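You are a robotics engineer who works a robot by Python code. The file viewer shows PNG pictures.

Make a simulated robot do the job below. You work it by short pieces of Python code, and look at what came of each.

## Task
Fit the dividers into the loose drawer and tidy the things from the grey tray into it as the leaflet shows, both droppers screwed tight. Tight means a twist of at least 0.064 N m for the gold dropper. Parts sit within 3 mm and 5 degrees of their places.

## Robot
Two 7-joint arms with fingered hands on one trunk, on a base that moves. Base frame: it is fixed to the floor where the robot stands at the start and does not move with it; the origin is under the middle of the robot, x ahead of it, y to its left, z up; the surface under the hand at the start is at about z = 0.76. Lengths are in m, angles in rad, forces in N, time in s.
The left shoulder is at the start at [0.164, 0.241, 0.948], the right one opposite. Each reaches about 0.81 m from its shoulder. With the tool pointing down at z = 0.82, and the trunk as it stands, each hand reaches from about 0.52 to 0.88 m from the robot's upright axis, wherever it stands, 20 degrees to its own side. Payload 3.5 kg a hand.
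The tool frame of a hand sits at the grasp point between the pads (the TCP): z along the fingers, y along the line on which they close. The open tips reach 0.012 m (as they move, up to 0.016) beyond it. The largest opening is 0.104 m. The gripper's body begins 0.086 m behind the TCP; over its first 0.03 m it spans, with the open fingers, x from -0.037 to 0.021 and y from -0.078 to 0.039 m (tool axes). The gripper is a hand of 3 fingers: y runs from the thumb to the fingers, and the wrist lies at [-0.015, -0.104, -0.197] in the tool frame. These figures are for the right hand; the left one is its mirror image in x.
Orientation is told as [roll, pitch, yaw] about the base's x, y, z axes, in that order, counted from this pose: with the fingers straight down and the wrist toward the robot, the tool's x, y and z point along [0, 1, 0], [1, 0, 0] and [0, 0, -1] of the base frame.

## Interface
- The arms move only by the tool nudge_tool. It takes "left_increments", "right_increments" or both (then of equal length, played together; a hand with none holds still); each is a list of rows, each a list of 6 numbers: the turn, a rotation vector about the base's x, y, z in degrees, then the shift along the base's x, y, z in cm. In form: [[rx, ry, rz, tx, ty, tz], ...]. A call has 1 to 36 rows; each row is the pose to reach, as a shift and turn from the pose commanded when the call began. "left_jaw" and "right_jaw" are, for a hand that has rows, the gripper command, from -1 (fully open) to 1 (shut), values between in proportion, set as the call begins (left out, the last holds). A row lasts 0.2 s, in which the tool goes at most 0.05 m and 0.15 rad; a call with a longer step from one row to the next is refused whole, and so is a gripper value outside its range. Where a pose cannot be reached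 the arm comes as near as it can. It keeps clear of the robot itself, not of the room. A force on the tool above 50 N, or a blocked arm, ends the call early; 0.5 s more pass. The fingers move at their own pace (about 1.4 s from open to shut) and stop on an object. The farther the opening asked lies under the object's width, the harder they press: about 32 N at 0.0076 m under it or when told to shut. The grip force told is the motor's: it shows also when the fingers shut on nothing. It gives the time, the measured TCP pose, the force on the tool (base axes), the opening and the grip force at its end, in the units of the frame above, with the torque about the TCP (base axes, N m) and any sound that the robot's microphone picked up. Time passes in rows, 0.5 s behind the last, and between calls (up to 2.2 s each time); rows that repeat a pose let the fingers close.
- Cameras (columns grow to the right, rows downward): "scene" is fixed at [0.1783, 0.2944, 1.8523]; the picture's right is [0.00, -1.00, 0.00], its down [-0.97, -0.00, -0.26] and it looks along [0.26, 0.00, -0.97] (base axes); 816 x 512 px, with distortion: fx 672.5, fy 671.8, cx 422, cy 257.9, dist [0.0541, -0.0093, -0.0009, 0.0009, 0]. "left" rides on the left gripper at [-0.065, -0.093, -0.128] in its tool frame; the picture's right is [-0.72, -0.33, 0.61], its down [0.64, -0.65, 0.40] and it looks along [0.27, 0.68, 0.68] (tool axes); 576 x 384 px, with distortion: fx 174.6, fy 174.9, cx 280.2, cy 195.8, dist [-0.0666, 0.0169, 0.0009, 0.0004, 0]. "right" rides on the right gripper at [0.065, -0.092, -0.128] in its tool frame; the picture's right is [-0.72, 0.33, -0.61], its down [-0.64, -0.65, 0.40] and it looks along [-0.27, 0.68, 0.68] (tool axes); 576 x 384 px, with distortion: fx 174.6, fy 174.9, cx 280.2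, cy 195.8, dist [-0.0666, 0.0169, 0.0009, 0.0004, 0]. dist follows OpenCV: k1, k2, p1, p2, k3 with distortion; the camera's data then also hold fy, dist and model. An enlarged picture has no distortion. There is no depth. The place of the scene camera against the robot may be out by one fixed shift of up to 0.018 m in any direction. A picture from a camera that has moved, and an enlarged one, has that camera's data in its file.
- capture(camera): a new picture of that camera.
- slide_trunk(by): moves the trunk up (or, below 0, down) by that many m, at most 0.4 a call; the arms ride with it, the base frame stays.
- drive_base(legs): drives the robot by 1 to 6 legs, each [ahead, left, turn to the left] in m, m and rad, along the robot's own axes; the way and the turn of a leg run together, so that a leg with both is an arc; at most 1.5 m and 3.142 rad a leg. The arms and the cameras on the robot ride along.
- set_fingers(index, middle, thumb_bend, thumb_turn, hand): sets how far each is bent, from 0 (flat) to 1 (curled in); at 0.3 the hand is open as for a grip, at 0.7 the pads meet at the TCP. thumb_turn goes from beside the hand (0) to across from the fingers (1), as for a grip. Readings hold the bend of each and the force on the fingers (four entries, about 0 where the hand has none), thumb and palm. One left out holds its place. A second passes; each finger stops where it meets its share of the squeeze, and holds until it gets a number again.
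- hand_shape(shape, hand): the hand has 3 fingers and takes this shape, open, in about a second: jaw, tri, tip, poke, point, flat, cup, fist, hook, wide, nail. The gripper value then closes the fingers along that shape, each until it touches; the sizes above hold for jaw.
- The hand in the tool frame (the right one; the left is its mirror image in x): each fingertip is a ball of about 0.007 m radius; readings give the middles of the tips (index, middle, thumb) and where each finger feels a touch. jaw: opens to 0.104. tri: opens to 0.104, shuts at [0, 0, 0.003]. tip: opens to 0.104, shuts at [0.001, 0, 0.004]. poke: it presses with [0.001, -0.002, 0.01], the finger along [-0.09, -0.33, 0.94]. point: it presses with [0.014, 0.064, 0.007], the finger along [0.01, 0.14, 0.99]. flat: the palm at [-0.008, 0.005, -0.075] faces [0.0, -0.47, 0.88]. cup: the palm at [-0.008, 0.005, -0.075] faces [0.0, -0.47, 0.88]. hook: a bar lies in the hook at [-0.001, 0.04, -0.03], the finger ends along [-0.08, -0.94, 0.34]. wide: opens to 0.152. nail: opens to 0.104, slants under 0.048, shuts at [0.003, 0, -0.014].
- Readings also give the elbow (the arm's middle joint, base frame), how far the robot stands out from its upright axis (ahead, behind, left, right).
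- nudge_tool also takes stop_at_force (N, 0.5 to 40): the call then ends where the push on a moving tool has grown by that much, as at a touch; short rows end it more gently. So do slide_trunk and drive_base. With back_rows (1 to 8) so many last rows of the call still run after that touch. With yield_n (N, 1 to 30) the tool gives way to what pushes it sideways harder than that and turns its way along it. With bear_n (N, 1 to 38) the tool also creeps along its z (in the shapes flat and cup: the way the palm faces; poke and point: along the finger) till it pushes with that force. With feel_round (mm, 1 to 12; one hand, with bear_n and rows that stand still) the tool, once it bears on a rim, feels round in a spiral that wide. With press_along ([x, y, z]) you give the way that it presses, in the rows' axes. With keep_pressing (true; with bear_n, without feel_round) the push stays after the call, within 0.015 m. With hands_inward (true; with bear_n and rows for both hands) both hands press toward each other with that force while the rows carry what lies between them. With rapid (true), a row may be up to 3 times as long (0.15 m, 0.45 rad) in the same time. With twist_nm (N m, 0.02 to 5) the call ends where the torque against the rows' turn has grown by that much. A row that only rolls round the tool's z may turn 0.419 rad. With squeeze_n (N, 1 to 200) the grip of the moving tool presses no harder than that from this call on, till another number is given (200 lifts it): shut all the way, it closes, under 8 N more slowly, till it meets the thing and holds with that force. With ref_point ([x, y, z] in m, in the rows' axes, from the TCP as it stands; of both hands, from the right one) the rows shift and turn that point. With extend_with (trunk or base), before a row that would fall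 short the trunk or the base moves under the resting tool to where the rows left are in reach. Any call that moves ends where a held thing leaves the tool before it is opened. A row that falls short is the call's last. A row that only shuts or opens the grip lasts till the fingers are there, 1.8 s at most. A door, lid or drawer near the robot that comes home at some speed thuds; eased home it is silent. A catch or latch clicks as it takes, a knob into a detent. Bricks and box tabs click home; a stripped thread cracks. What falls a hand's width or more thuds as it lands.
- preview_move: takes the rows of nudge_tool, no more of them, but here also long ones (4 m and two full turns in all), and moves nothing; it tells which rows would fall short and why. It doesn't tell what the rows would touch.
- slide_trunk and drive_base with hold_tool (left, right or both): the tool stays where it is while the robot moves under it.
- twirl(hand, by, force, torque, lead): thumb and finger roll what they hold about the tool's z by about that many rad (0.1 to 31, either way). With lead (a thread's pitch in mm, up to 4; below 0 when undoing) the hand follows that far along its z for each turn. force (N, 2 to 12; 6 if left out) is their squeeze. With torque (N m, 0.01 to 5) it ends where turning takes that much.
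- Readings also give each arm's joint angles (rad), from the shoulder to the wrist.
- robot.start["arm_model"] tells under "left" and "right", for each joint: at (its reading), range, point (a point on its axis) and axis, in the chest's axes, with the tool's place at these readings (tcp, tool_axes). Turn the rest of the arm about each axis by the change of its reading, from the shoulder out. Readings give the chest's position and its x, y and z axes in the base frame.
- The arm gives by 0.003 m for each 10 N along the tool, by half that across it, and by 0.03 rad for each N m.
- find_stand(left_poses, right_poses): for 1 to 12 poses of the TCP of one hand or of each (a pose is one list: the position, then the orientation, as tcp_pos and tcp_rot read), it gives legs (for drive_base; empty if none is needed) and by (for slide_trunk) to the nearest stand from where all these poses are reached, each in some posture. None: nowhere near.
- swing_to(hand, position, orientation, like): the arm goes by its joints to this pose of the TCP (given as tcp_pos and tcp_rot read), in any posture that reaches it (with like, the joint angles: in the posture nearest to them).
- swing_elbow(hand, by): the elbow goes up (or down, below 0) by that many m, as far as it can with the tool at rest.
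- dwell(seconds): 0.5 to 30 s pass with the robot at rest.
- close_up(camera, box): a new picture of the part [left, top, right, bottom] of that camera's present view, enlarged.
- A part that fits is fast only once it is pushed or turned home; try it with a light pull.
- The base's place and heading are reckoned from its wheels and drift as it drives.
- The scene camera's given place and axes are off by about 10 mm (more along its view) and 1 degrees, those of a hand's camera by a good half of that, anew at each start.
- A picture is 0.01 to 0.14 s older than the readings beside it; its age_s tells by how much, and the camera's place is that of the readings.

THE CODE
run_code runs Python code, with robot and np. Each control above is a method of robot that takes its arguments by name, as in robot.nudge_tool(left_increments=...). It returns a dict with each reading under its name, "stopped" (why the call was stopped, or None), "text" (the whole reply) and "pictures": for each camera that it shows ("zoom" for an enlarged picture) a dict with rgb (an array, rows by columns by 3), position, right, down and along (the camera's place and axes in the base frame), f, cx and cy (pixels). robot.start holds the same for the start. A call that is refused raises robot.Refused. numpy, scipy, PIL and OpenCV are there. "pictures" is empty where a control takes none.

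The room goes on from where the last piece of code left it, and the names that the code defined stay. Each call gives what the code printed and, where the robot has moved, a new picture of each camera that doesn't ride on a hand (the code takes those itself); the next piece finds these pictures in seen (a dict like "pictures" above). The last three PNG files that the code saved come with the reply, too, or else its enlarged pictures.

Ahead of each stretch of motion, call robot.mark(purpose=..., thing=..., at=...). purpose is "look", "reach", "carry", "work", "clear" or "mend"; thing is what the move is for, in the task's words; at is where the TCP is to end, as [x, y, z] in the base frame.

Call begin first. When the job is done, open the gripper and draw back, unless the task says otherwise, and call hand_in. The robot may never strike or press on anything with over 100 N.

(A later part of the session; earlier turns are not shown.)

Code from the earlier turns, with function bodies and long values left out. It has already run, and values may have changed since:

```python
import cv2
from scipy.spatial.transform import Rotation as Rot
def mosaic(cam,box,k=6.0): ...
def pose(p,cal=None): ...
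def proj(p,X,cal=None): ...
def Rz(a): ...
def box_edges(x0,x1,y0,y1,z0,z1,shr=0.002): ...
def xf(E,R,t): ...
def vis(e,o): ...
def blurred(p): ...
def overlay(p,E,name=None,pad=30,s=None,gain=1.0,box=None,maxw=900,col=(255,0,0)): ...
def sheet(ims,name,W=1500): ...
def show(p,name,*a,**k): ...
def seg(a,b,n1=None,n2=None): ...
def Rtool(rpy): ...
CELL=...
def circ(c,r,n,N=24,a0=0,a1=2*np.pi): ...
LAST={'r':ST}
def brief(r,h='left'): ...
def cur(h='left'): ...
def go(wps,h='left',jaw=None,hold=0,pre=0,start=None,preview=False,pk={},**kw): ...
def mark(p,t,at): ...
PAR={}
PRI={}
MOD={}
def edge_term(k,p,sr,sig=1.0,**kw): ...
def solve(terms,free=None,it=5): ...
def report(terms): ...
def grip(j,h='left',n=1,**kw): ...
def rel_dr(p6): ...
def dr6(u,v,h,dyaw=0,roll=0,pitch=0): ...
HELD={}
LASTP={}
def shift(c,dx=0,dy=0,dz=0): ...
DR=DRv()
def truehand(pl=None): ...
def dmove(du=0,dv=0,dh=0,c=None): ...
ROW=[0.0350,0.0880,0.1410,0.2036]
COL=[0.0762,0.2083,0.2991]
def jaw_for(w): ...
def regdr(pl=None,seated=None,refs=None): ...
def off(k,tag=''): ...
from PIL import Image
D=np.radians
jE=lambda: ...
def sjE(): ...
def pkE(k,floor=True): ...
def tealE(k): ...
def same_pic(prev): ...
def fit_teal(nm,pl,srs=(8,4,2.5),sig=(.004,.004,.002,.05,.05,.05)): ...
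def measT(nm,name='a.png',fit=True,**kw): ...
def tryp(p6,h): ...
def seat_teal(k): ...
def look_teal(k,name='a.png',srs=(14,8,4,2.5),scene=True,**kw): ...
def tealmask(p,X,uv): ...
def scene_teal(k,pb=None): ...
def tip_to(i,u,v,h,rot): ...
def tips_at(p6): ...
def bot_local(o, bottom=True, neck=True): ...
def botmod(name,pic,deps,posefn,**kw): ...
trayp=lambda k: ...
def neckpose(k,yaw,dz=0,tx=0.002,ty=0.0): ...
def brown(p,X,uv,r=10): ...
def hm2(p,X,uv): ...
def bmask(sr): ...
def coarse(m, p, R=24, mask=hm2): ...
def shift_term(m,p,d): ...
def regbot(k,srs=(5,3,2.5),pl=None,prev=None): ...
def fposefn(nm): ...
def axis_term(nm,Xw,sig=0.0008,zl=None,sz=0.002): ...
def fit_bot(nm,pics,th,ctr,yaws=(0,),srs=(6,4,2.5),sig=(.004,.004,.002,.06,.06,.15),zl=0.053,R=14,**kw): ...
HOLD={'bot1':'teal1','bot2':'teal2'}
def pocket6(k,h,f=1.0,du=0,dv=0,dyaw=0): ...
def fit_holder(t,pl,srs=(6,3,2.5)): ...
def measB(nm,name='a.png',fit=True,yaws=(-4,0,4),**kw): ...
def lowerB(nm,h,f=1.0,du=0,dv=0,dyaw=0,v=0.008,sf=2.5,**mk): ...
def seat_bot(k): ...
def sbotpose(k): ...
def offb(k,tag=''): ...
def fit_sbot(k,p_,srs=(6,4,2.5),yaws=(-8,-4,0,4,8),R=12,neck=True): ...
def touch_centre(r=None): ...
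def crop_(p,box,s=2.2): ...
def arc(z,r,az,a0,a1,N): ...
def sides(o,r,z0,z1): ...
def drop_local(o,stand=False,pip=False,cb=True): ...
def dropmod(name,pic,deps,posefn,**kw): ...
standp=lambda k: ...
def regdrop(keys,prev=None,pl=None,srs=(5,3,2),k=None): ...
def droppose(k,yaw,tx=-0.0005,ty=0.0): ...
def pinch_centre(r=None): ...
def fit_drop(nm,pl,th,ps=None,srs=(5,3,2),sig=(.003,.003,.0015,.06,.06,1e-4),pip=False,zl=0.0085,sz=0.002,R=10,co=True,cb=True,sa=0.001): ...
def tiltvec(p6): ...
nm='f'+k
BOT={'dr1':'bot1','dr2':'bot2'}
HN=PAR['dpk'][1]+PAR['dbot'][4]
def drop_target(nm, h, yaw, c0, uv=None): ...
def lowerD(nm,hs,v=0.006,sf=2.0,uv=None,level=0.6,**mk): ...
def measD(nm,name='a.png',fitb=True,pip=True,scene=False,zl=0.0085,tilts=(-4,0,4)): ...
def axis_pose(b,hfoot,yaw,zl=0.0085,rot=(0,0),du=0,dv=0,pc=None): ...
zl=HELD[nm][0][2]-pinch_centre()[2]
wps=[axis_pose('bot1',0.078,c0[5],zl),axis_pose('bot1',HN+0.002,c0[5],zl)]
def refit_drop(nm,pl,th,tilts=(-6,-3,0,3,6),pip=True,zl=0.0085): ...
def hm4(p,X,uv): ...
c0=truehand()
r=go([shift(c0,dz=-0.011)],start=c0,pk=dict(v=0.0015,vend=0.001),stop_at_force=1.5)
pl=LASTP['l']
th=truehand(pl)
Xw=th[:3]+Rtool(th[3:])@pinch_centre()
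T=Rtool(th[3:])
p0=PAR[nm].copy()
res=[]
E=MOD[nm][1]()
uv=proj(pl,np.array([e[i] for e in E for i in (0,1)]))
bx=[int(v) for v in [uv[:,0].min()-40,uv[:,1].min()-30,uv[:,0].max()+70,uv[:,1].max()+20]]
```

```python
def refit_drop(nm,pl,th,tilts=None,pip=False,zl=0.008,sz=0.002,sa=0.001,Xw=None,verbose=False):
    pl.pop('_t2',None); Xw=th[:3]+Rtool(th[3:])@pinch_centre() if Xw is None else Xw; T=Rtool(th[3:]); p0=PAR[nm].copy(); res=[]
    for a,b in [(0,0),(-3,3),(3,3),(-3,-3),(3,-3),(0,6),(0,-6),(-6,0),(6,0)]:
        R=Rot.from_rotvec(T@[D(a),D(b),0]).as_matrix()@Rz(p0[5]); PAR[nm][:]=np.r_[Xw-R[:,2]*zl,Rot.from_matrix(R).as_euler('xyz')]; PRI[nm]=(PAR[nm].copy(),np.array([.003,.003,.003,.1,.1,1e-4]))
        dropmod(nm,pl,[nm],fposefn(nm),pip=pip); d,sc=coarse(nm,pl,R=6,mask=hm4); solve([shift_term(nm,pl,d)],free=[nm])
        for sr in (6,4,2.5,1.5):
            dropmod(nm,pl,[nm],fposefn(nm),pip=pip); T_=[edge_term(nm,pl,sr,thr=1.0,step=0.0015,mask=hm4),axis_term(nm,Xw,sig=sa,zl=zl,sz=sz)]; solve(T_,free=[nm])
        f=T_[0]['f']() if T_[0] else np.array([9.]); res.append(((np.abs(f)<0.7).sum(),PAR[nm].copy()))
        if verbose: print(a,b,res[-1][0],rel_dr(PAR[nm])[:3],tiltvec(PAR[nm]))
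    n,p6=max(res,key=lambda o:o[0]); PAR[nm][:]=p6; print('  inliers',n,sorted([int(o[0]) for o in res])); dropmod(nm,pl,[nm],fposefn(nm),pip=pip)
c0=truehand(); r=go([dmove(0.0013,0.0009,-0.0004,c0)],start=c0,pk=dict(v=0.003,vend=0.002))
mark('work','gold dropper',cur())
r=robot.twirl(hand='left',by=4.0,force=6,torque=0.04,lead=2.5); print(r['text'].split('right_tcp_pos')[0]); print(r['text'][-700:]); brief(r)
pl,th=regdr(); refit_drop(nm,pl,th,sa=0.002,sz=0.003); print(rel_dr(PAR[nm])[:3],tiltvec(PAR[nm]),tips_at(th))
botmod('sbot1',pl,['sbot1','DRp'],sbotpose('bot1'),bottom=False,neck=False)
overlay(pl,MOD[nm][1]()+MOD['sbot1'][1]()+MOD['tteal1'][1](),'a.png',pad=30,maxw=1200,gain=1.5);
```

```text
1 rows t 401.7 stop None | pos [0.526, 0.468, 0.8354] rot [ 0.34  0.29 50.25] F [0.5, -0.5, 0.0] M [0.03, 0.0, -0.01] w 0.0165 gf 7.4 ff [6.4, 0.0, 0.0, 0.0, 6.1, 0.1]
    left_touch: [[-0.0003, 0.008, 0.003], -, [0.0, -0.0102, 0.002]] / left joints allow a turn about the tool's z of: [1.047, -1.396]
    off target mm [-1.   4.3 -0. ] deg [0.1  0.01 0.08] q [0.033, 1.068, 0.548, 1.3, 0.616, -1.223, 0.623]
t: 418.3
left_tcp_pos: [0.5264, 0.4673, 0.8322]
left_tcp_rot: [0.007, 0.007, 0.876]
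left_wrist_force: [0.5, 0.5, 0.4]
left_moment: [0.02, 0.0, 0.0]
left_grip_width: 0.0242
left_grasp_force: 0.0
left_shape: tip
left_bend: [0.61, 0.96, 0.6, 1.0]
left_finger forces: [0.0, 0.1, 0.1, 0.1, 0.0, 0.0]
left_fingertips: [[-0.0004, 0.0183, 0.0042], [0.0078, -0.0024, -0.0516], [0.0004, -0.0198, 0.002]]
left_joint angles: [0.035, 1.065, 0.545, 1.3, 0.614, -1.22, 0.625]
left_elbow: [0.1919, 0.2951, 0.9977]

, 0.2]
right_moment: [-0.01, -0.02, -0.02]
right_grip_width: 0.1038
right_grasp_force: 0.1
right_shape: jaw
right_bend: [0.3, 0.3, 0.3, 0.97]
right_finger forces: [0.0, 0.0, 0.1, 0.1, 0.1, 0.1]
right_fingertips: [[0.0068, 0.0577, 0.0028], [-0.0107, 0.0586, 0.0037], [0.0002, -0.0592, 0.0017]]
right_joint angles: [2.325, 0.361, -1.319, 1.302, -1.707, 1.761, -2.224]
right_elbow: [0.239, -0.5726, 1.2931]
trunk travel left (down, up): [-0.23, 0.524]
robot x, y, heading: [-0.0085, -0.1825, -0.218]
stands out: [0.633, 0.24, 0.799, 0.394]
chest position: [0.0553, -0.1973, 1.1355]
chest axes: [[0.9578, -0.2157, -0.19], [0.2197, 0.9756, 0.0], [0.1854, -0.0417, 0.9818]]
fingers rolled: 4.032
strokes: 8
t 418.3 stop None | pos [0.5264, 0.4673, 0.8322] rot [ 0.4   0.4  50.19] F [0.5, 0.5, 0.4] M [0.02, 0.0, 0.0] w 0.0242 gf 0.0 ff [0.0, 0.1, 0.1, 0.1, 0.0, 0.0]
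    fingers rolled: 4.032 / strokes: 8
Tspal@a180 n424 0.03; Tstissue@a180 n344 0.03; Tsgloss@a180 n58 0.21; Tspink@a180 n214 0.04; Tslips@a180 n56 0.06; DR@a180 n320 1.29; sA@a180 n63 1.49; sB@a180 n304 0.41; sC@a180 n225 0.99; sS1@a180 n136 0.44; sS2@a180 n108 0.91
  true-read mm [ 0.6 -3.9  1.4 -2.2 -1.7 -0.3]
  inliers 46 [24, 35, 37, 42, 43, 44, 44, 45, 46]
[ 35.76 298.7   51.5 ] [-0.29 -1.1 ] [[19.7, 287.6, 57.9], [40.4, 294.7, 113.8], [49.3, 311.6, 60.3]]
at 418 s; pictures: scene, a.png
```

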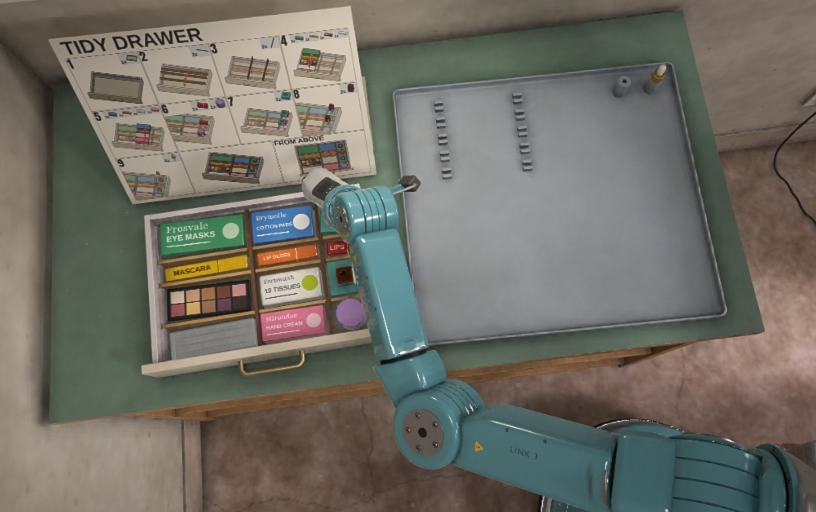

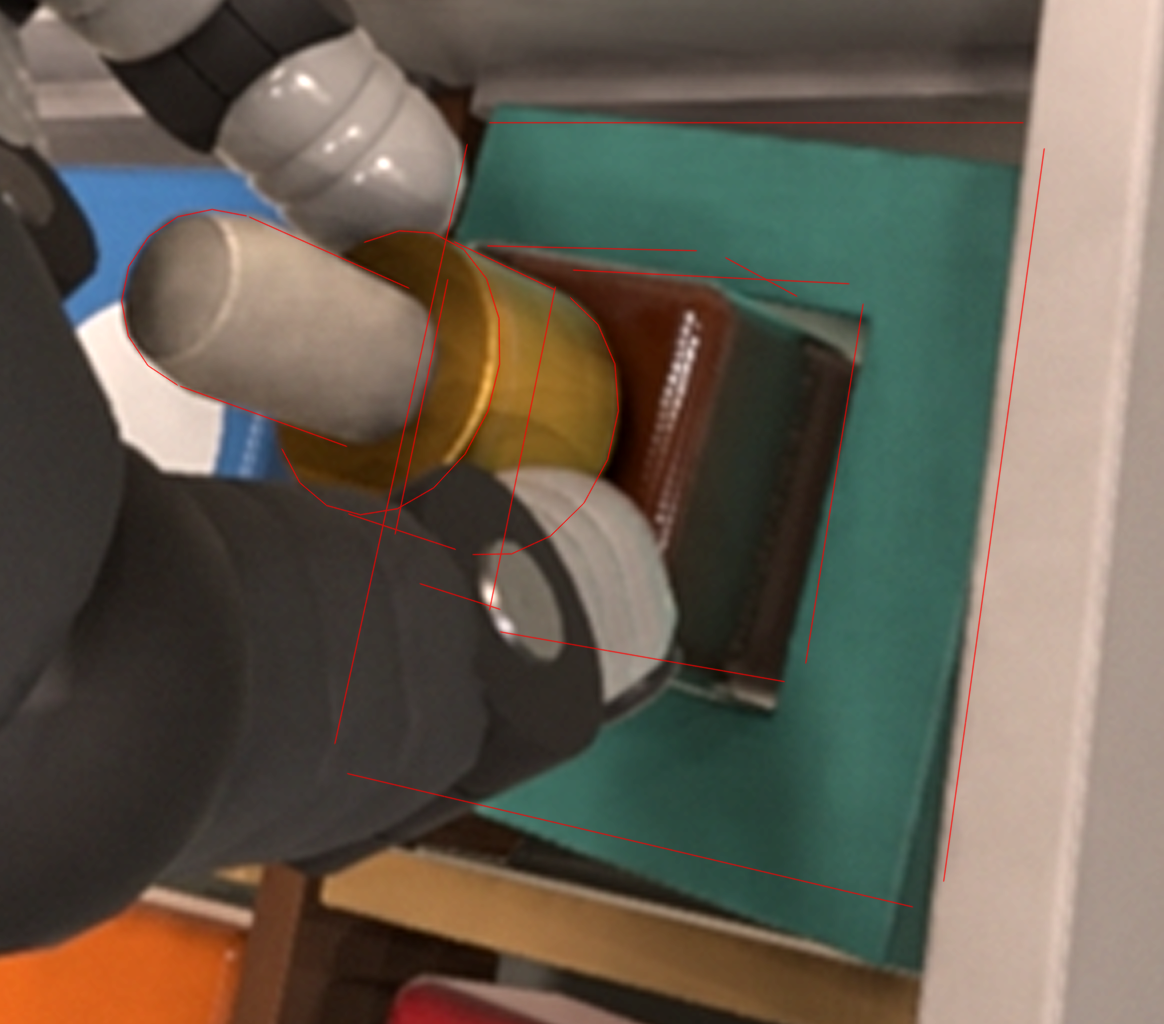

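```python
def score(m,p,mask):
    im=blurred(p).astype(np.float32); o=pose(p)[1]; s=0;n=0; H,W=im.shape[:2]
    for e in MOD[m][1]():
        if not vis(e,o): continue
        k_=max(1,int(np.linalg.norm(e[1]-e[0])/0.002)); P=e[0]+((np.arange(k_)+.5)/k_)[:,None]*(e[1]-e[0]); uv=proj(p,P); d=proj(p,P+(e[1]-e[0])*1e-3)-uv; d/=np.linalg.norm(d,axis=1)[:,None]; nn=np.c_[-d[:,1],d[:,0]]
        ok=np.array([mask(p,P[i],uv[i]) for i in range(k_)])&(uv[:,0]>4)&(uv[:,0]<W-5)&(uv[:,1]>4)&(uv[:,1]<H-5)
        if ok.any():
            a=np.round(uv[ok]+2*nn[ok]).astype(int); b=np.round(uv[ok]-2*nn[ok]).astype(int); s+=np.sqrt(np.linalg.norm(im[a[:,1],a[:,0]]-im[b[:,1],b[:,0]],axis=1)).sum(); n+=ok.sum()
    return s/max(n,1)
def occl(pl,nm,b=None):
    # mask: not behind the thumb, the dropper, the bottle or the drawer's right wall
    polys=[]
    def hull(E): return cv2.convexHull(proj(pl,np.array([e[i] for e in E for i in (0,1)])).astype(np.float32))
    R,t=fposefn(nm)(); polys.append(hull(sum([circ(t+R[:,2]*z,0.0108,R[:,2],N=12) for z in (-0.001,0.015)],[]))); polys.append(hull(sum([circ(t+R[:,2]*z,0.007,R[:,2],N=12) for z in (0.014,0.038)],[])))
    if b: polys.append(hull(xf(box_edges(-.0138,.0138,-.0138,.0138,0.028,0.0457,0),*sbotpose(b)())))
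    polys.append(hull([seg(dr6(u,0.3335,0.0461)[:3],dr6(u,0.345,0.0461)[:3]) for u in (0.0,0.23)]+[seg(dr6(u,0.345,0)[:3],dr6(u,0.345,0.04)[:3]) for u in (0.0,0.23)]))
    def m(p,X,uv):
        if not hm4(p,X,uv): return False
        U,s=p['_t2']; d=uv-U[0]; tt=max(0,d@np.array([-0.7,-0.7]))
        if np.hypot(*(d-tt*np.array([-0.7,-0.7])))<0.0085*s[0]: return False
        return all(cv2.pointPolygonTest(P,(float(uv[0]),float(uv[1])),False)<0 for P in polys)
    return m
def bot_inner(b):
    # edges between the bottle's top and its sides that face the camera (they show as colour borders)
    a,H,r=PAR['dbot'][:3]; q=a/2-0.25*r; E=[]
    for i in range(4): R=Rz(i*np.pi/2); E.append((R@[q,-a/2+r,H-0.6*r],R@[q,a/2-r,H-0.6*r],None,None))
    return xf(E,*sbotpose(b)())
def fit_stack(nm,pl,name='a.png',hy=range(-8,9,2),by=range(-18,19,2)):
    b=BOT[nm[1:]]; t=HOLD[b]; foot=rel_dr(PAR[nm])[:2]/1000; PAR['s'+b][:2]=foot; mk=occl(pl,nm,b); out=[]; c=np.array([ROW[CELL[t][0]],COL[CELL[t][1]]])
    for y in hy:
        PAR['s'+t][:]=np.r_[(foot+c)/2,D(y)]; d,sc=coarse('t'+t,pl,R=9,mask=mk); out.append((sc,y,d))
    sc,y,d=max(out,key=lambda o:o[0]); PAR['s'+t][:]=np.r_[(foot+c)/2,D(y)]; PRI['s'+t]=(PAR['s'+t].copy(),np.array([.003,.003,.05])); solve([shift_term('t'+t,pl,d)],free=['s'+t])
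    for sr in (5,3,2): T_=[edge_term('t'+t,pl,sr,mask=mk,thr=1.2,step=0.002)]; solve(T_,free=['s'+t])
    report(T_); off(t,'left')
    mk=occl(pl,nm); MOD['i'+b]=(['s'+b,'DRp'],lambda:MOD['s'+b][1]()+bot_inner(b)); out=[]
    for y in by: PAR['s'+b][:]=np.r_[foot,D(y)]; botmod('s'+b,pl,['s'+b,'DRp'],sbotpose(b),bottom=False,neck=False); d,sc=coarse('i'+b,pl,R=4,mask=mk); out.append((score('i'+b,pl,mk),y))
    print('  bottle yaw scores',[(o[1],round(o[0],1)) for o in sorted(out,reverse=True)[:4]]); PAR['s'+b][2]=D(max(out)[1]); PRI['s'+b]=(PAR['s'+b].copy(),np.array([.0004,.0004,.05])); botmod('s'+b,pl,['s'+b,'DRp'],sbotpose(b),bottom=False,neck=False)
    for sr in (4,2.5): T_=[edge_term('i'+b,pl,sr,mask=mk,thr=1.2,step=0.0015)]; solve(T_,free=['s'+b]) if any(T_) else None
    report(T_); offb(b,'left')
    overlay(pl,MOD[nm][1]()+MOD['i'+b][1]()+MOD['t'+t][1](),name,pad=30,maxw=1100,gain=1.5)
def lookD(nm,**kw):
    pl,th=regdr(); refit_drop(nm,pl,th,sa=0.002,sz=0.003); print('  foot',rel_dr(PAR[nm])[:3],'tilt',tiltvec(PAR[nm]),'tips',tips_at(th)[::2]); fit_stack(nm,pl,**kw); return pl,th
fit_stack(nm,pl,name='b.png')
r=robot.twirl(hand='left',by=8.0,force=6,torque=0.09,lead=2.5); print(r['stopped']); print(r['text'].split('chest axes')[1][90:]); brief(r)
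pl,th=lookD(nm)
```

```text
tteal1@a180 n61 0.35
  teal1 left off: du 0.1 dv -0.3 (0.3 mm), -7.0 deg
  bottle yaw scores [(0, np.float64(5.8)), (-2, np.float64(5.7)), (-6, np.float64(5.7)), (-4, np.float64(5.6))]
ibot1@a180 n35 0.64
  bot1 left: from cell centre du 0.7 dv -1.0 (1.3 mm) -4.6 deg | from pocket du 0.6 dv -0.8, 2.4 deg
None
led: 7.976
strokes: 12
t 444.7 stop None | pos [0.5258, 0.4676, 0.8282] rot [ 0.11  0.17 50.25] F [0.7, -0.9, -0.3] M [-0.03, -0.01, 0.01] w 0.0243 gf 0.0 ff [0.1, 0.0, 0.1, 0.0, 0.1, 0.0]
    left_mean force: [0.21, 0.03, 0.12] / right_mean force: [0.22, 0.0, 0.09] / fingers rolled: 7.976 / strokes: 12
Tspal@a181 n426 0.04; Tstissue@a181 n342 0.03; Tsgloss@a181 n58 0.21; Tspink@a181 n200 0.04; Tslips@a181 n56 0.06; DR@a181 n296 1.26; sA@a181 n61 1.28; sB@a181 n302 0.43; sC@a181 n226 0.93; sS1@a181 n136 0.42; sS2@a181 n104 0.87
  true-read mm [ 1.2 -4.   2.1 -0.6  0.1 -1.1]
  inliers 29 [13, 18, 19, 20, 22, 23, 23, 26, 29]
  foot [ 35.91 299.32  46.61] tilt [2.41 6.56] tips [[20.7, 287.4, 55.3], [49.3, 311.6, 55.7]]
tteal1@a181 n57 0.42
  teal1 left off: du 2.5 dv -2.7 (3.6 mm), -1.9 deg
  bottle yaw scores [(-18, np.float64(3.2)), (-16, np.float64(3.2)), (-14, np.float64(3.1)), (-6, np.float64(2.9))]
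ibot1@a181 n28 0.86
  bot1 left: from cell centre du 1.1 dv -0.1 (1.1 mm) -20.3 deg | from pocket du -1.4 dv 2.6, -18.4 deg
at 445 s; pictures: scene, b.png, a.png
```

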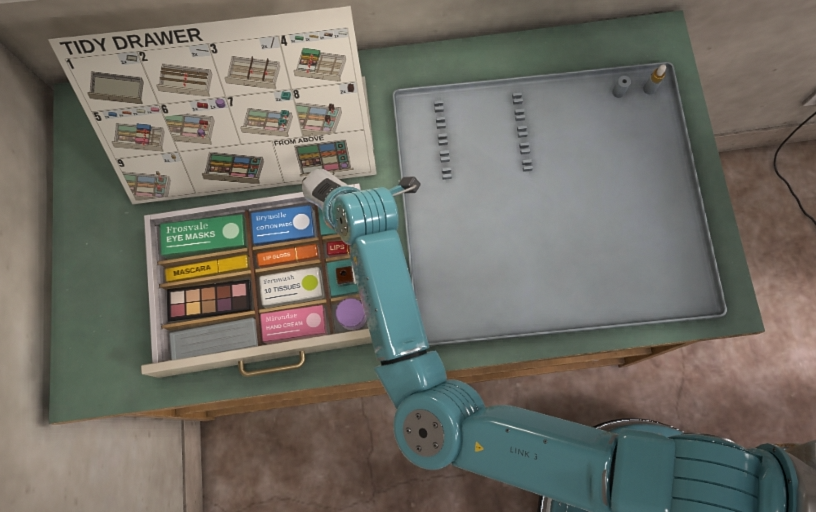

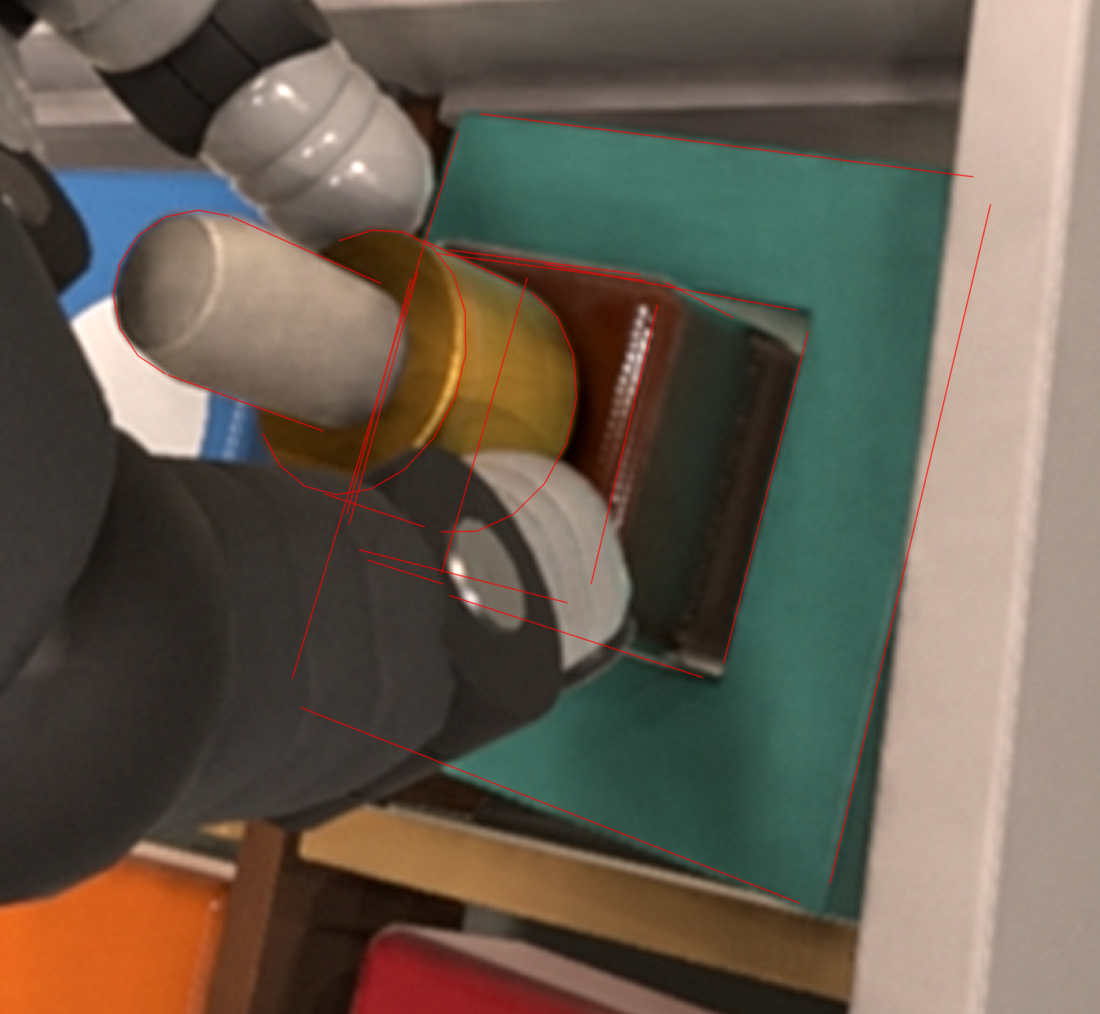

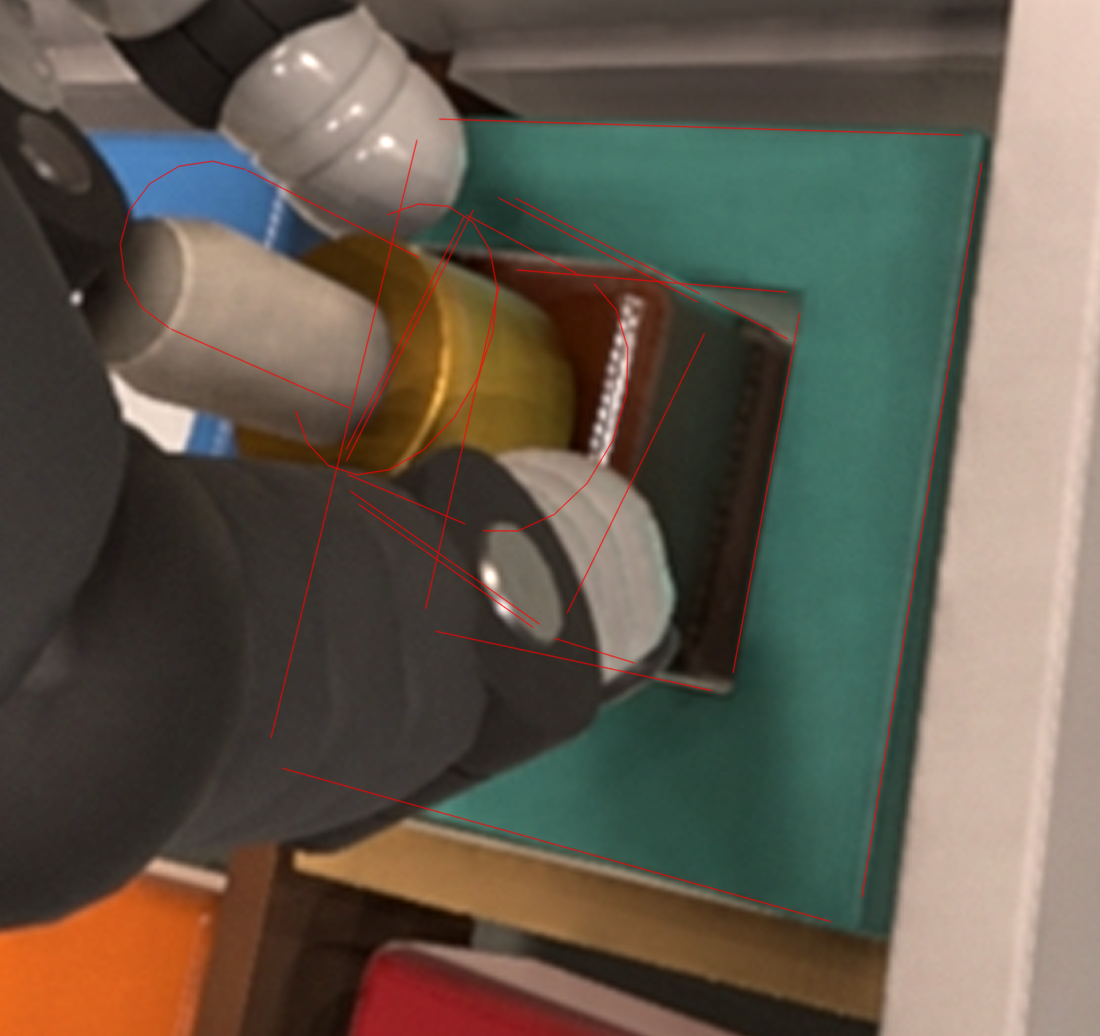

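```python
def find_drop(nm,pl,uv0,h0=0.051,R=14,verbose=True):
    pl.pop('_t2',None); res=[]
    for tx,ty in [(0,0),(2,0),(-2,0),(0,2),(0,-2)]:
        PAR[nm][:]=np.r_[dr6(uv0[0],uv0[1],h0)[:3],D(tx),D(ty),0]; PRI[nm]=(PAR[nm].copy(),np.array([.002,.002,.003,.03,.03,1e-4]))
        dropmod(nm,pl,[nm],fposefn(nm)); d,sc=coarse(nm,pl,R=R,mask=hm4); solve([shift_term(nm,pl,d)],free=[nm])
        for sr in (5,3,2,1.5):
            dropmod(nm,pl,[nm],fposefn(nm)); T_=[edge_term(nm,pl,sr,thr=1.0,step=0.0015,mask=hm4)]; sd=solve(T_,free=[nm])
        f=T_[0]['f'](); res.append(((np.abs(f)<0.7).sum(),PAR[nm].copy(),sd[nm]))
    n,p6,sd=max(res,key=lambda o:o[0]); PAR[nm][:]=p6; dropmod(nm,pl,[nm],fposefn(nm)); print('  inliers',n,'foot',rel_dr(p6)[:3],'tilt',tiltvec(p6),'sd',(sd*1000).round(1))
find_drop(nm,pl,PAR['steal1'][:2]); fit_stack(nm,pl); print(LAST['r']['left_fingertips'])
```

```text
inliers 35 foot [ 37.8  295.07  47.8 ] tilt [-0.7   1.71] sd [ 0.2  0.7  0.9 16.2  5.8  0.1]
tteal1@a181 n76 0.42
  teal1 left off: du 2.5 dv -2.6 (3.6 mm), -1.8 deg
  bottle yaw scores [(-8, np.float64(6.0)), (-4, np.float64(5.8)), (2, np.float64(5.8)), (-6, np.float64(5.7))]
ibot1@a181 n35 0.41
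  bot1 left: from cell centre du 3.1 dv -3.5 (4.6 mm) -3.8 deg | from pocket du 0.6 dv -0.8, -2.0 deg
[[0.0003, 0.0175, 0.0035], [0.0085, -0.0025, -0.0481], [0.0003, -0.02, 0.0032]]
at 445 s; pictures: a.png
```

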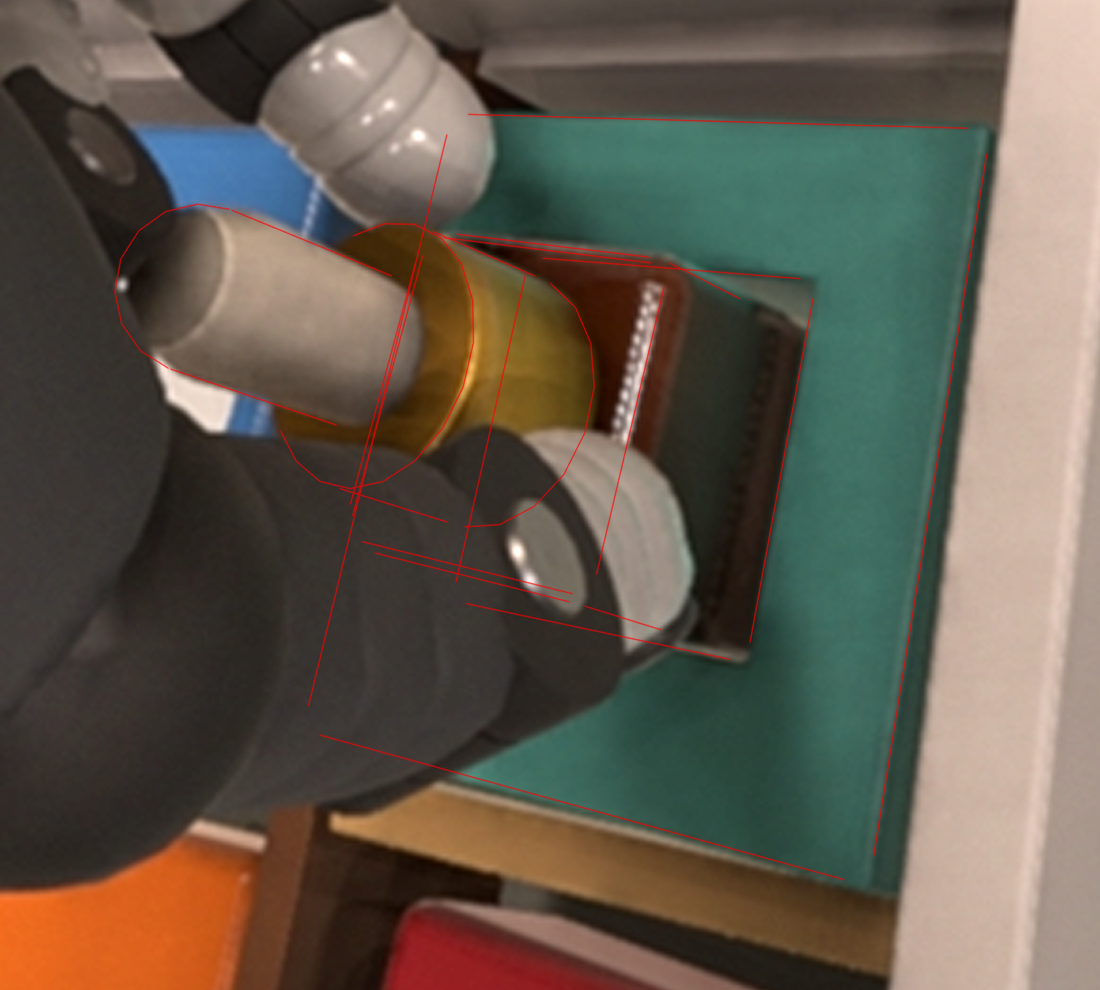

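```python
PAR['sbot1'][:]=[0.0378,0.2974,D(-5)]; c0=truehand(); pc=np.array([0,-0.001,0.003])
w=axis_pose('bot1',0.051,D(78),zl=0.0085,pc=pc); w1=axis_pose('bot1',0.051,D(54),zl=0.0085,pc=pc)
rr=go([w1,w],start=c0,preview=True,pk=dict(v=0.03,w=0.13,blend=0.003))
mark('mend','gold dropper',w)
r=go([w1,w],start=c0,jaw=jaw_for(0.032),pk=dict(v=0.03,w=0.13,blend=0.003))
pl,th=regdr(); find_drop(nm,pl,PAR['sbot1'][:2]); print(tips_at(th)); fit_stack(nm,pl)
```

```text
6 rows: every row is in reach

6 rows t 446.3 stop None | pos [0.5219, 0.4683, 0.8347] rot [ 0.   -0.23 78.09] F [-0.7, -1.2, -0.5] M [-0.01, 0.0, -0.01] w 0.0309 gf 0.0 ff [0.0, 0.0, 0.0, 0.0, 0.1, 0.0]
    left joints allow a turn about the tool's z of: [1.571, -0.873]
    off target mm [-1.2  2.9  0.8] deg [ 0.   -0.23  0.09] q [0.255, 1.052, 0.351, 1.264, 0.356, -1.475, 1.108]
Tstissue@a182 n130 0.02; Tsblue@a182 n20 0.06; Tspink@a182 n316 0.03; Tslips@a182 n30 0.07; DR@a182 n558 0.48; sA@a182 n18 1.68; sB@a182 n50 0.22; sC@a182 n154 1.16; sS1@a182 n74 0.67; sS2@a182 n131 0.73
  true-read mm [ 0.1 -3.1 -0.4 -0.2 -2.  -2.8]
  inliers 57 foot [ 38.25 296.6   49.77] tilt [ 0.42 -1.55] sd [0.2 0.4 0.6 9.9 6.4 0.1]
[[29.7, 274.7, 59.8], [47.4, 295.8, 111.0], [48.0, 318.9, 59.7]]
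tteal1@a182 n87 0.30
  teal1 left off: du 2.7 dv -2.6 (3.8 mm), -2.0 deg
  bottle yaw scores [(2, np.float64(6.8)), (4, np.float64(6.7)), (0, np.float64(6.7)), (-2, np.float64(6.5))]
ibot1@a182 n29 0.83
  bot1 left: from cell centre du 2.7 dv -2.5 (3.7 mm) 1.3 deg | from pocket du -0.0 dv 0.1, 3.3 deg
at 446 s; pictures: scene, a.png
```

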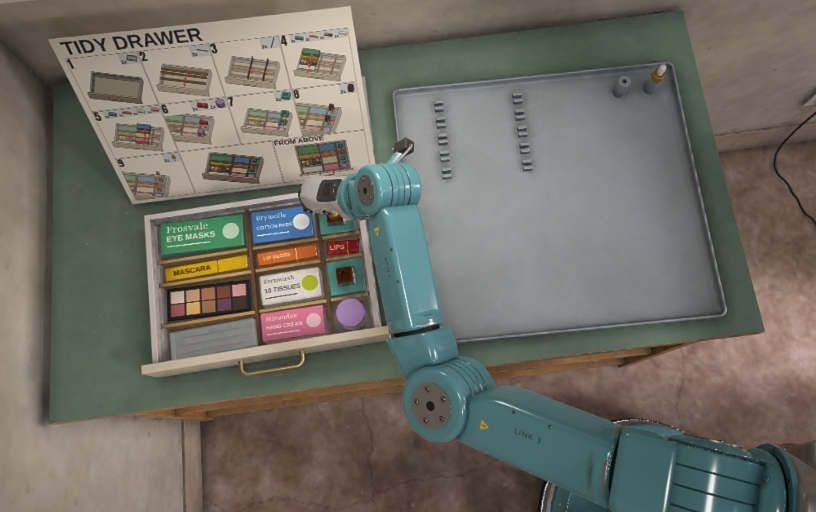

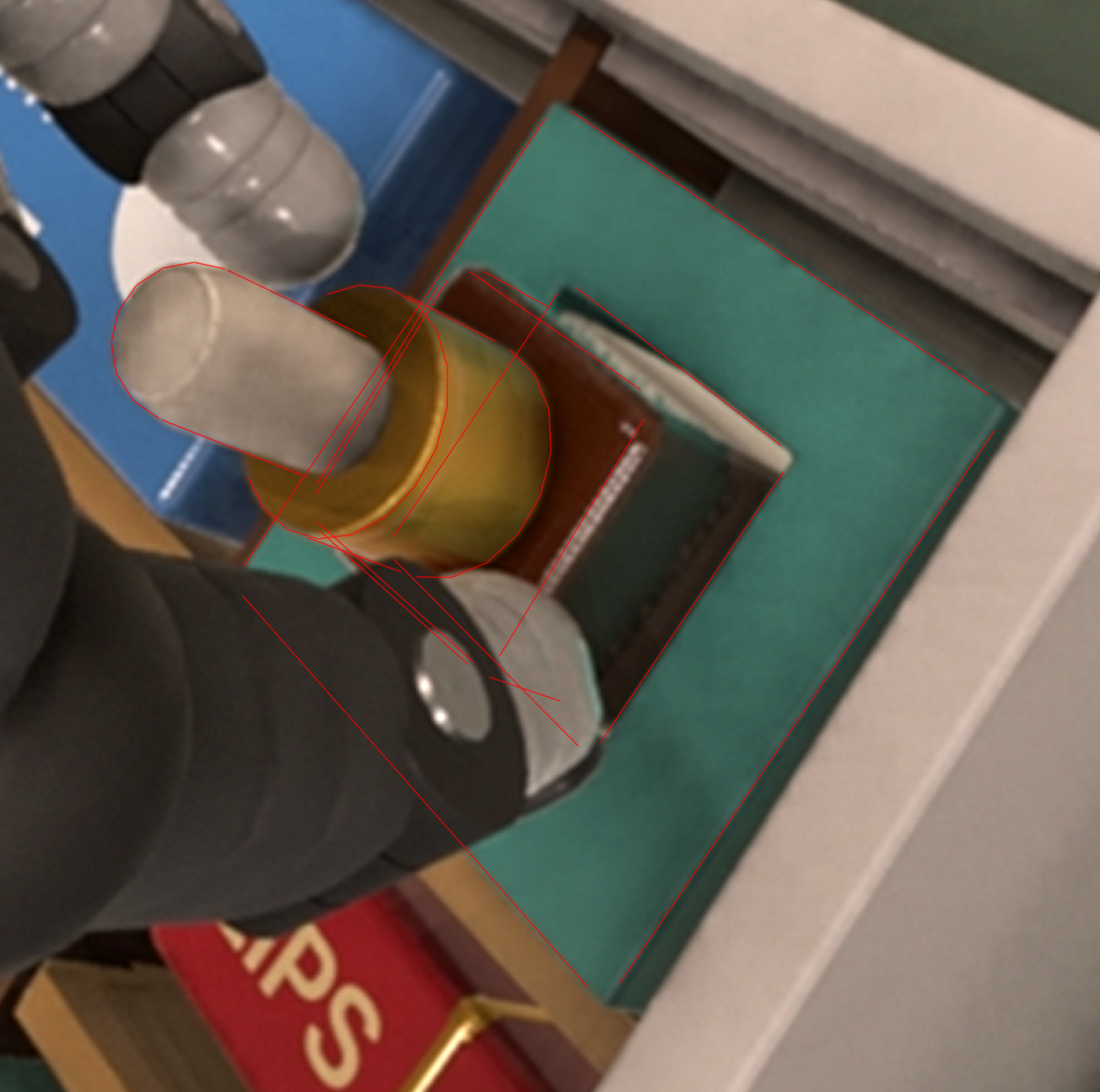

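```python
mark('work','gold dropper',cur())
d=(dmove(-0.0005,-0.0002,-0.0014,c0*0)[:3]*100).tolist()
r=robot.nudge_tool(left_increments=[[0,0,0,*d]]*3,left_jaw=1.0,squeeze_n=13); brief(r); print(r['left_fingertips'])
def wrist_turn(deg,step=3.0,twist=None,du=0,dv=0,dh=0,lead=0.0,nshift=3,**kw):
    # deg>0: clockwise from above, about the pinch's middle
    n=max(1,int(round(abs(deg)/step))); d=Rz(DR[2])@[-du,-dv,dh]*100; ref=(Rtool(cur()[3:])@pinch_centre()).tolist()
    rows=[[0,0,float(-deg*i/n),*(d*min(1,i/nshift)-[0,0,lead*0.1*deg*i/n/360]).tolist()] for i in range(1,n+1)]
    if twist: kw['twist_nm']=twist
    y0=cur()[5]; r=robot.nudge_tool(left_increments=rows,ref_point=ref,**kw); brief(r); print('  turned',round(float(np.degrees(y0-cur()[5])),1),'tips',r['left_fingertips'][::2]); return r
r=wrist_turn(63,3.0,twist=0.07,du=-0.003,dv=0.0024,lead=2.0)
pl,th=regdr(); find_drop(nm,pl,[0.035,0.299],h0=0.0495); print(tips_at(th)); fit_stack(nm,pl)
```

```text
t 447.4 stop None | pos [0.5227, 0.469, 0.8334] rot [ 0.11 -0.23 77.92] F [-0.2, 0.9, 0.2] M [0.03, 0.01, 0.0] w 0.0127 gf 11.3 ff [3.0, 0.1, 0.0, 0.0, 2.7, 0.1]
    left_mean force: [-0.04, -0.01, -0.09] / left_touch: [[0.0, 0.0099, 0.0043], -, [0.0013, -0.0093, 0.0028]] / right_mean force: [-0.29, -0.21, -0.23] / left joints allow a turn about the tool's z of: [1.571, -0.873]
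[[0.0001, 0.0164, 0.0043], [0.0085, -0.0025, -0.0481], [0.0002, -0.0154, 0.0036]]
t 452.9 stop None | pos [0.5262, 0.4654, 0.8328] rot [ 0.   -0.34 14.9 ] F [1.5, -4.2, 3.9] M [-0.05, -0.04, -0.01] w 0.0032 gf 12.9 ff [6.5, 0.0, 0.0, 0.0, 6.2, 0.0]
    left_touch: [[0.0016, 0.0037, 0.0076], -, [0.0023, -0.0065, 0.0052]] / left joints allow a turn about the tool's z of: [0.524, -1.92]
  turned 63.0 tips [[-0.0019, 0.0046, 0.0026], [-0.0017, -0.0078, 0.0024]]
Tsgreen@a183 n482 0.03; Tspal@a183 n18 0.16; Tstissue@a183 n120 0.04; Tsgloss@a183 n118 0.05; Tsblue@a183 n326 0.02; Tslips@a183 n54 0.04; DR@a183 n498 0.63; sA@a183 n308 1.19; sB@a183 n305 0.50; sS1@a183 n92 0.85; sS2@a183 n76 0.74
  true-read mm [ 1.4 -2.6  1.6 -0.4 -3.3  2.3]
  inliers 10 foot [ 36.84 299.5   47.94] tilt [2.22 0.26] sd [ 0.7  0.8  1.5 18.5 16.9  0.1]
[[28.6, 301.3, 60.4], [38.0, 291.6, 112.3], [41.0, 302.2, 60.5]]
tteal1@a183 n31 0.55
  teal1 left off: du 0.5 dv 3.4 (3.4 mm), 0.6 deg
  bottle yaw scores [(-18, np.float64(3.0)), (-16, np.float64(2.8)), (-12, np.float64(2.7)), (-14, np.float64(2.7))]
ibot1@a183 n25 1.23
  bot1 left: from cell centre du 2.0 dv 0.4 (2.0 mm) -19.1 deg | from pocket du 1.4 dv -3.0, -19.6 deg
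at 453 s; pictures: scene, a.png
```

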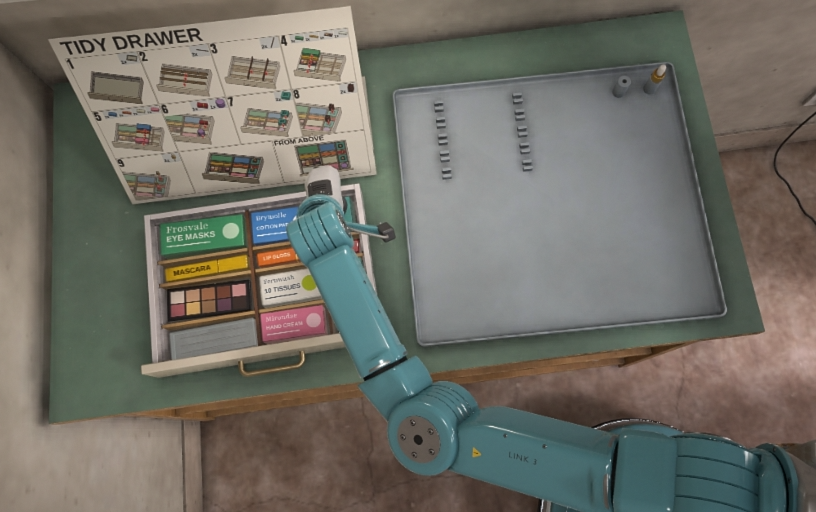

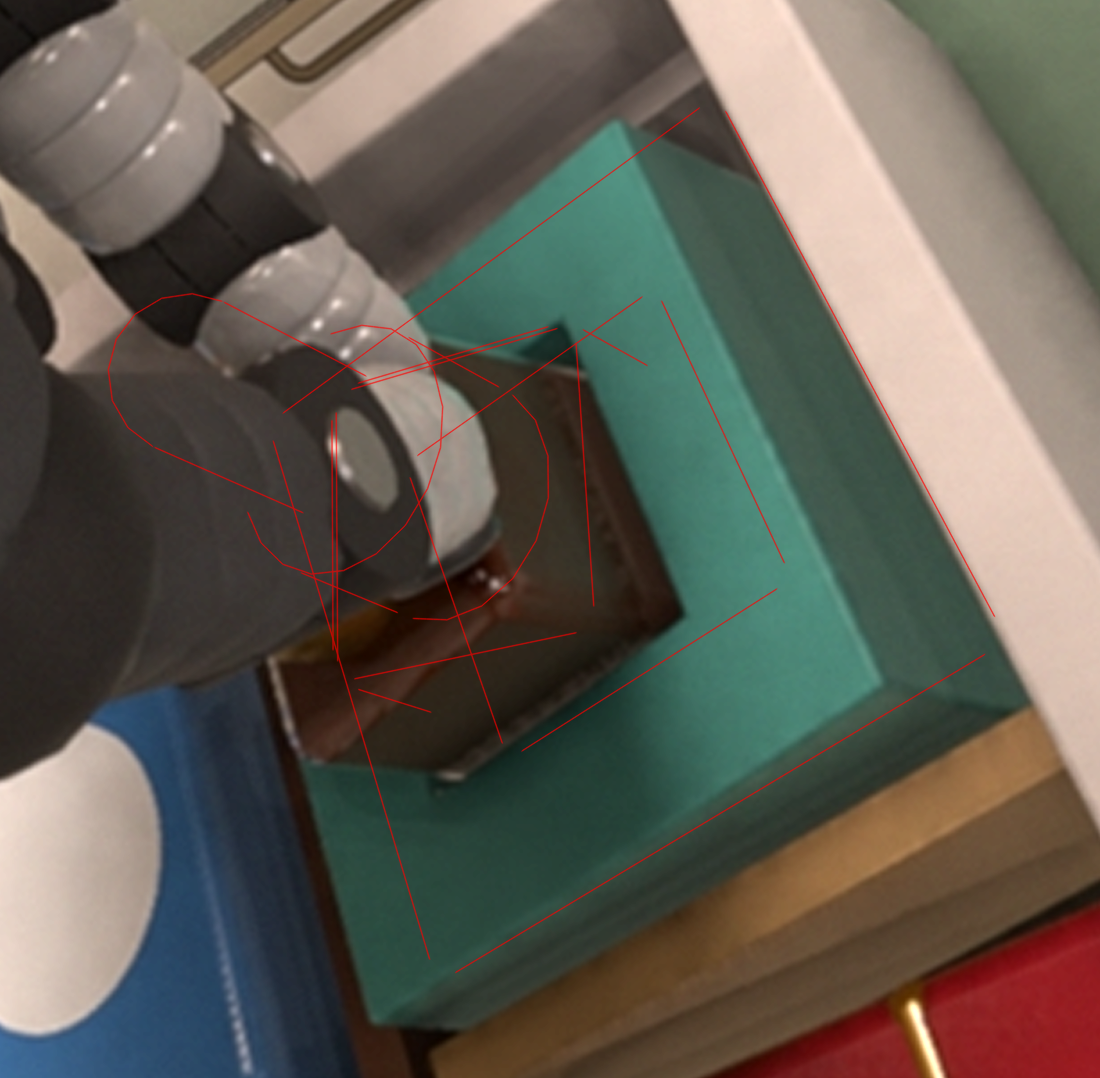

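```python
ps_=mosaic('scene',[270,175,400,275]); H,W=pl['rgb'].shape[:2]
sheet([show(pl,'/tmp/_t.png',[150,350,1000,1100],1.1,gain=1.4),show(ps_,'/tmp/_t.png',[0,0,ps_['rgb'].shape[1],ps_['rgb'].shape[0]],0.9,gain=1.2)],'a.png',W=1900)
print(LAST['r']['text'][:700])
```

```text
t: 452.9
left_tcp_pos: [0.5262, 0.4654, 0.8328]
left_tcp_rot: [0.0, -0.006, 0.26]
left_wrist_force: [1.5, -4.2, 3.9]
left_moment: [-0.05, -0.04, -0.01]
left_grip_width: 0.0032
left_grasp_force: 12.9
left_shape: tip
left_bend: [0.71, 0.94, 0.68, 1.0]
left_finger forces: [6.5, 0.0, 0.0, 0.0, 6.2, 0.0]
left_fingertips: [[-0.0019, 0.0046, 0.0026], [0.0086, -0.0034, -0.0493], [-0.0017, -0.0078, 0.0024]]
left_touch: [[0.0016, 0.0037, 0.0076], -, [0.0023, -0.0065, 0.0052]]
left_joint angles: [-0.023, 1.101, 0.661, 1.112, 1.127, -1.07, -0.253]
left_elbow: [0.1842, 0.2999, 1.0086]
right_tcp_pos: [0.5088, -0.4081, 1.2506]
right_tcp_rot: [0.001, 0.001, -0.221]
right_wrist_force: [0.5, 0.4, 0.0]
right_m
at 453 s; pictures: a.png
```

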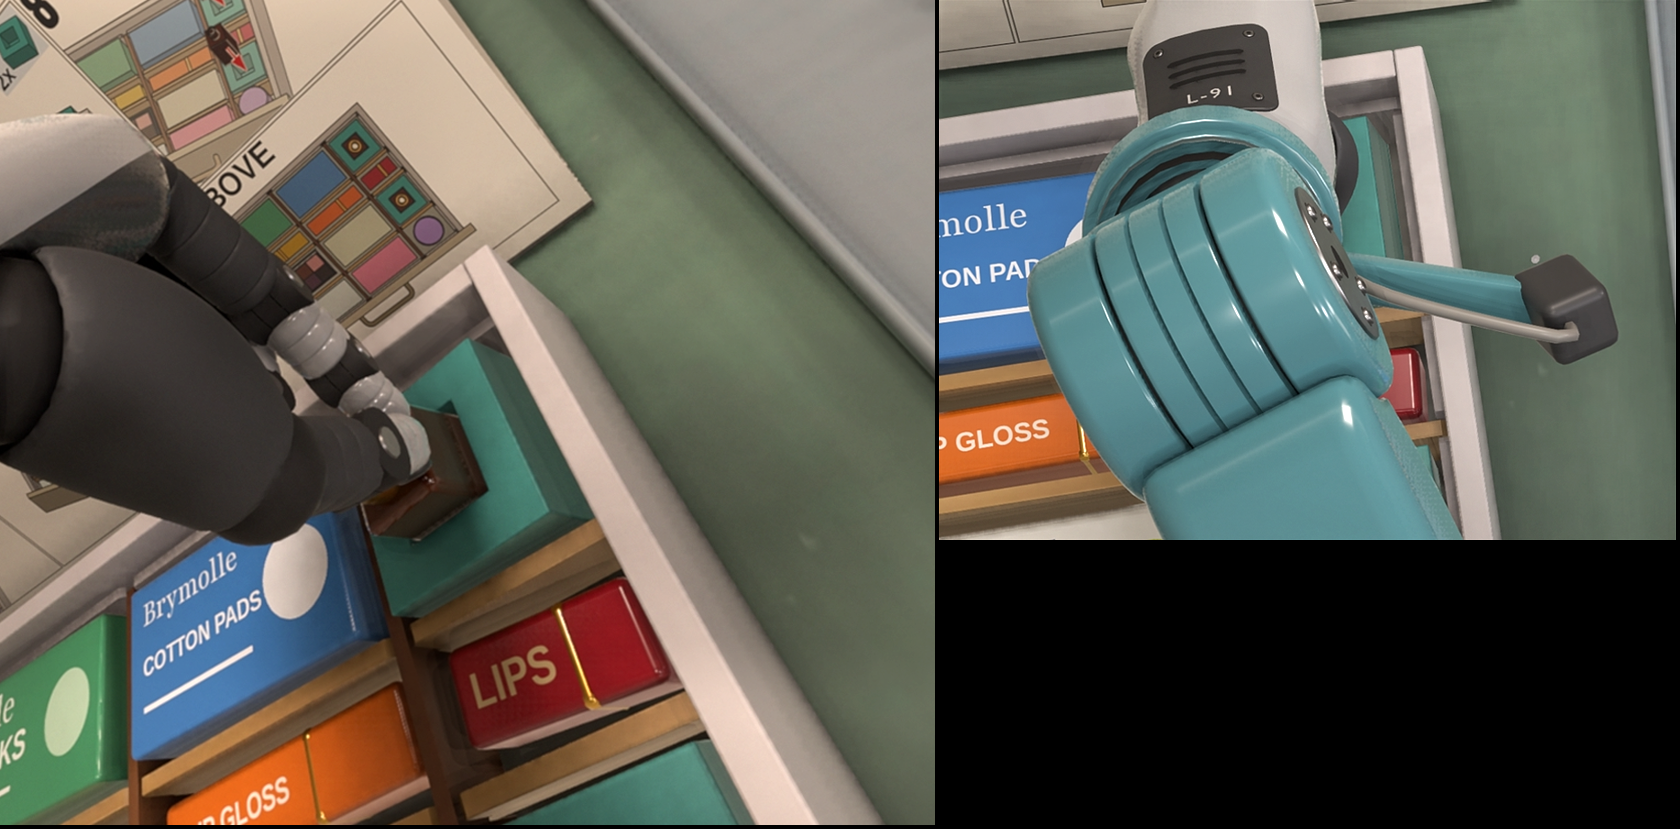

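```python
mark('mend','gold dropper',cur())
r=grip(jaw_for(0.036),n=1); print([ (k_,v) for k_,v in r.items() if 'sound' in k_])
pl,th=regdr(); print(tips_at(th)); Image.fromarray(show(pl,'/tmp/_t.png',[300,520,860,1020],2.0,gain=1.5)).save('b.png')
find_drop(nm,pl,[0.036,0.298],h0=0.0495,R=24); fit_stack(nm,pl)
```

```text
t 454.5 stop None | pos [0.5253, 0.4669, 0.8333] rot [ 0.   -0.23 15.18] F [-0.4, 0.1, 0.7] M [-0.02, -0.01, 0.02] w 0.0382 gf 0.2 ff [0.0, 0.0, 0.0, 0.0, 0.1, 0.0]
    left_mean force: [-0.14, -0.81, 0.58] / right_mean force: [0.09, 0.1, -0.03] / left joints allow a turn about the tool's z of: [0.524, -1.92]
    tips [[0.0003, 0.0252, 0.0036], [0.0094, -0.0034, -0.0474], [0.0001, -0.0273, 0.0019]]
[]
Tsgreen@a184 n482 0.03; Tspal@a184 n22 0.15; Tstissue@a184 n130 0.04; Tsgloss@a184 n118 0.05; Tsblue@a184 n186 0.03; Tslips@a184 n48 0.02; DR@a184 n472 0.65; sA@a184 n305 1.20; sB@a184 n309 0.51; sS1@a184 n98 0.83; sS2@a184 n70 0.70
  true-read mm [ 1.7 -3.1  0.6  0.7 -2.3 -0.3]
[[8.7, 296.2, 59.0], [38.4, 289.7, 109.8], [61.0, 301.1, 60.4]]
  inliers 57 foot [ 35.27 297.08  49.44] tilt [-0.51 -0.73] sd [0.3 0.3 0.6 8.7 7.4 0.1]
tteal1@a184 n67 0.32
  teal1 left off: du 0.0 dv -3.5 (3.5 mm), 0.2 deg
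  bottle yaw scores [(-6, np.float64(4.7)), (-4, np.float64(4.7)), (0, np.float64(4.6)), (-8, np.float64(4.6))]
ibot1@a184 n27 1.00
  bot1 left: from cell centre du 0.2 dv -1.7 (1.8 mm) -7.5 deg | from pocket du 0.2 dv 1.7, -7.6 deg
at 455 s; pictures: scene, b.png, a.png
```

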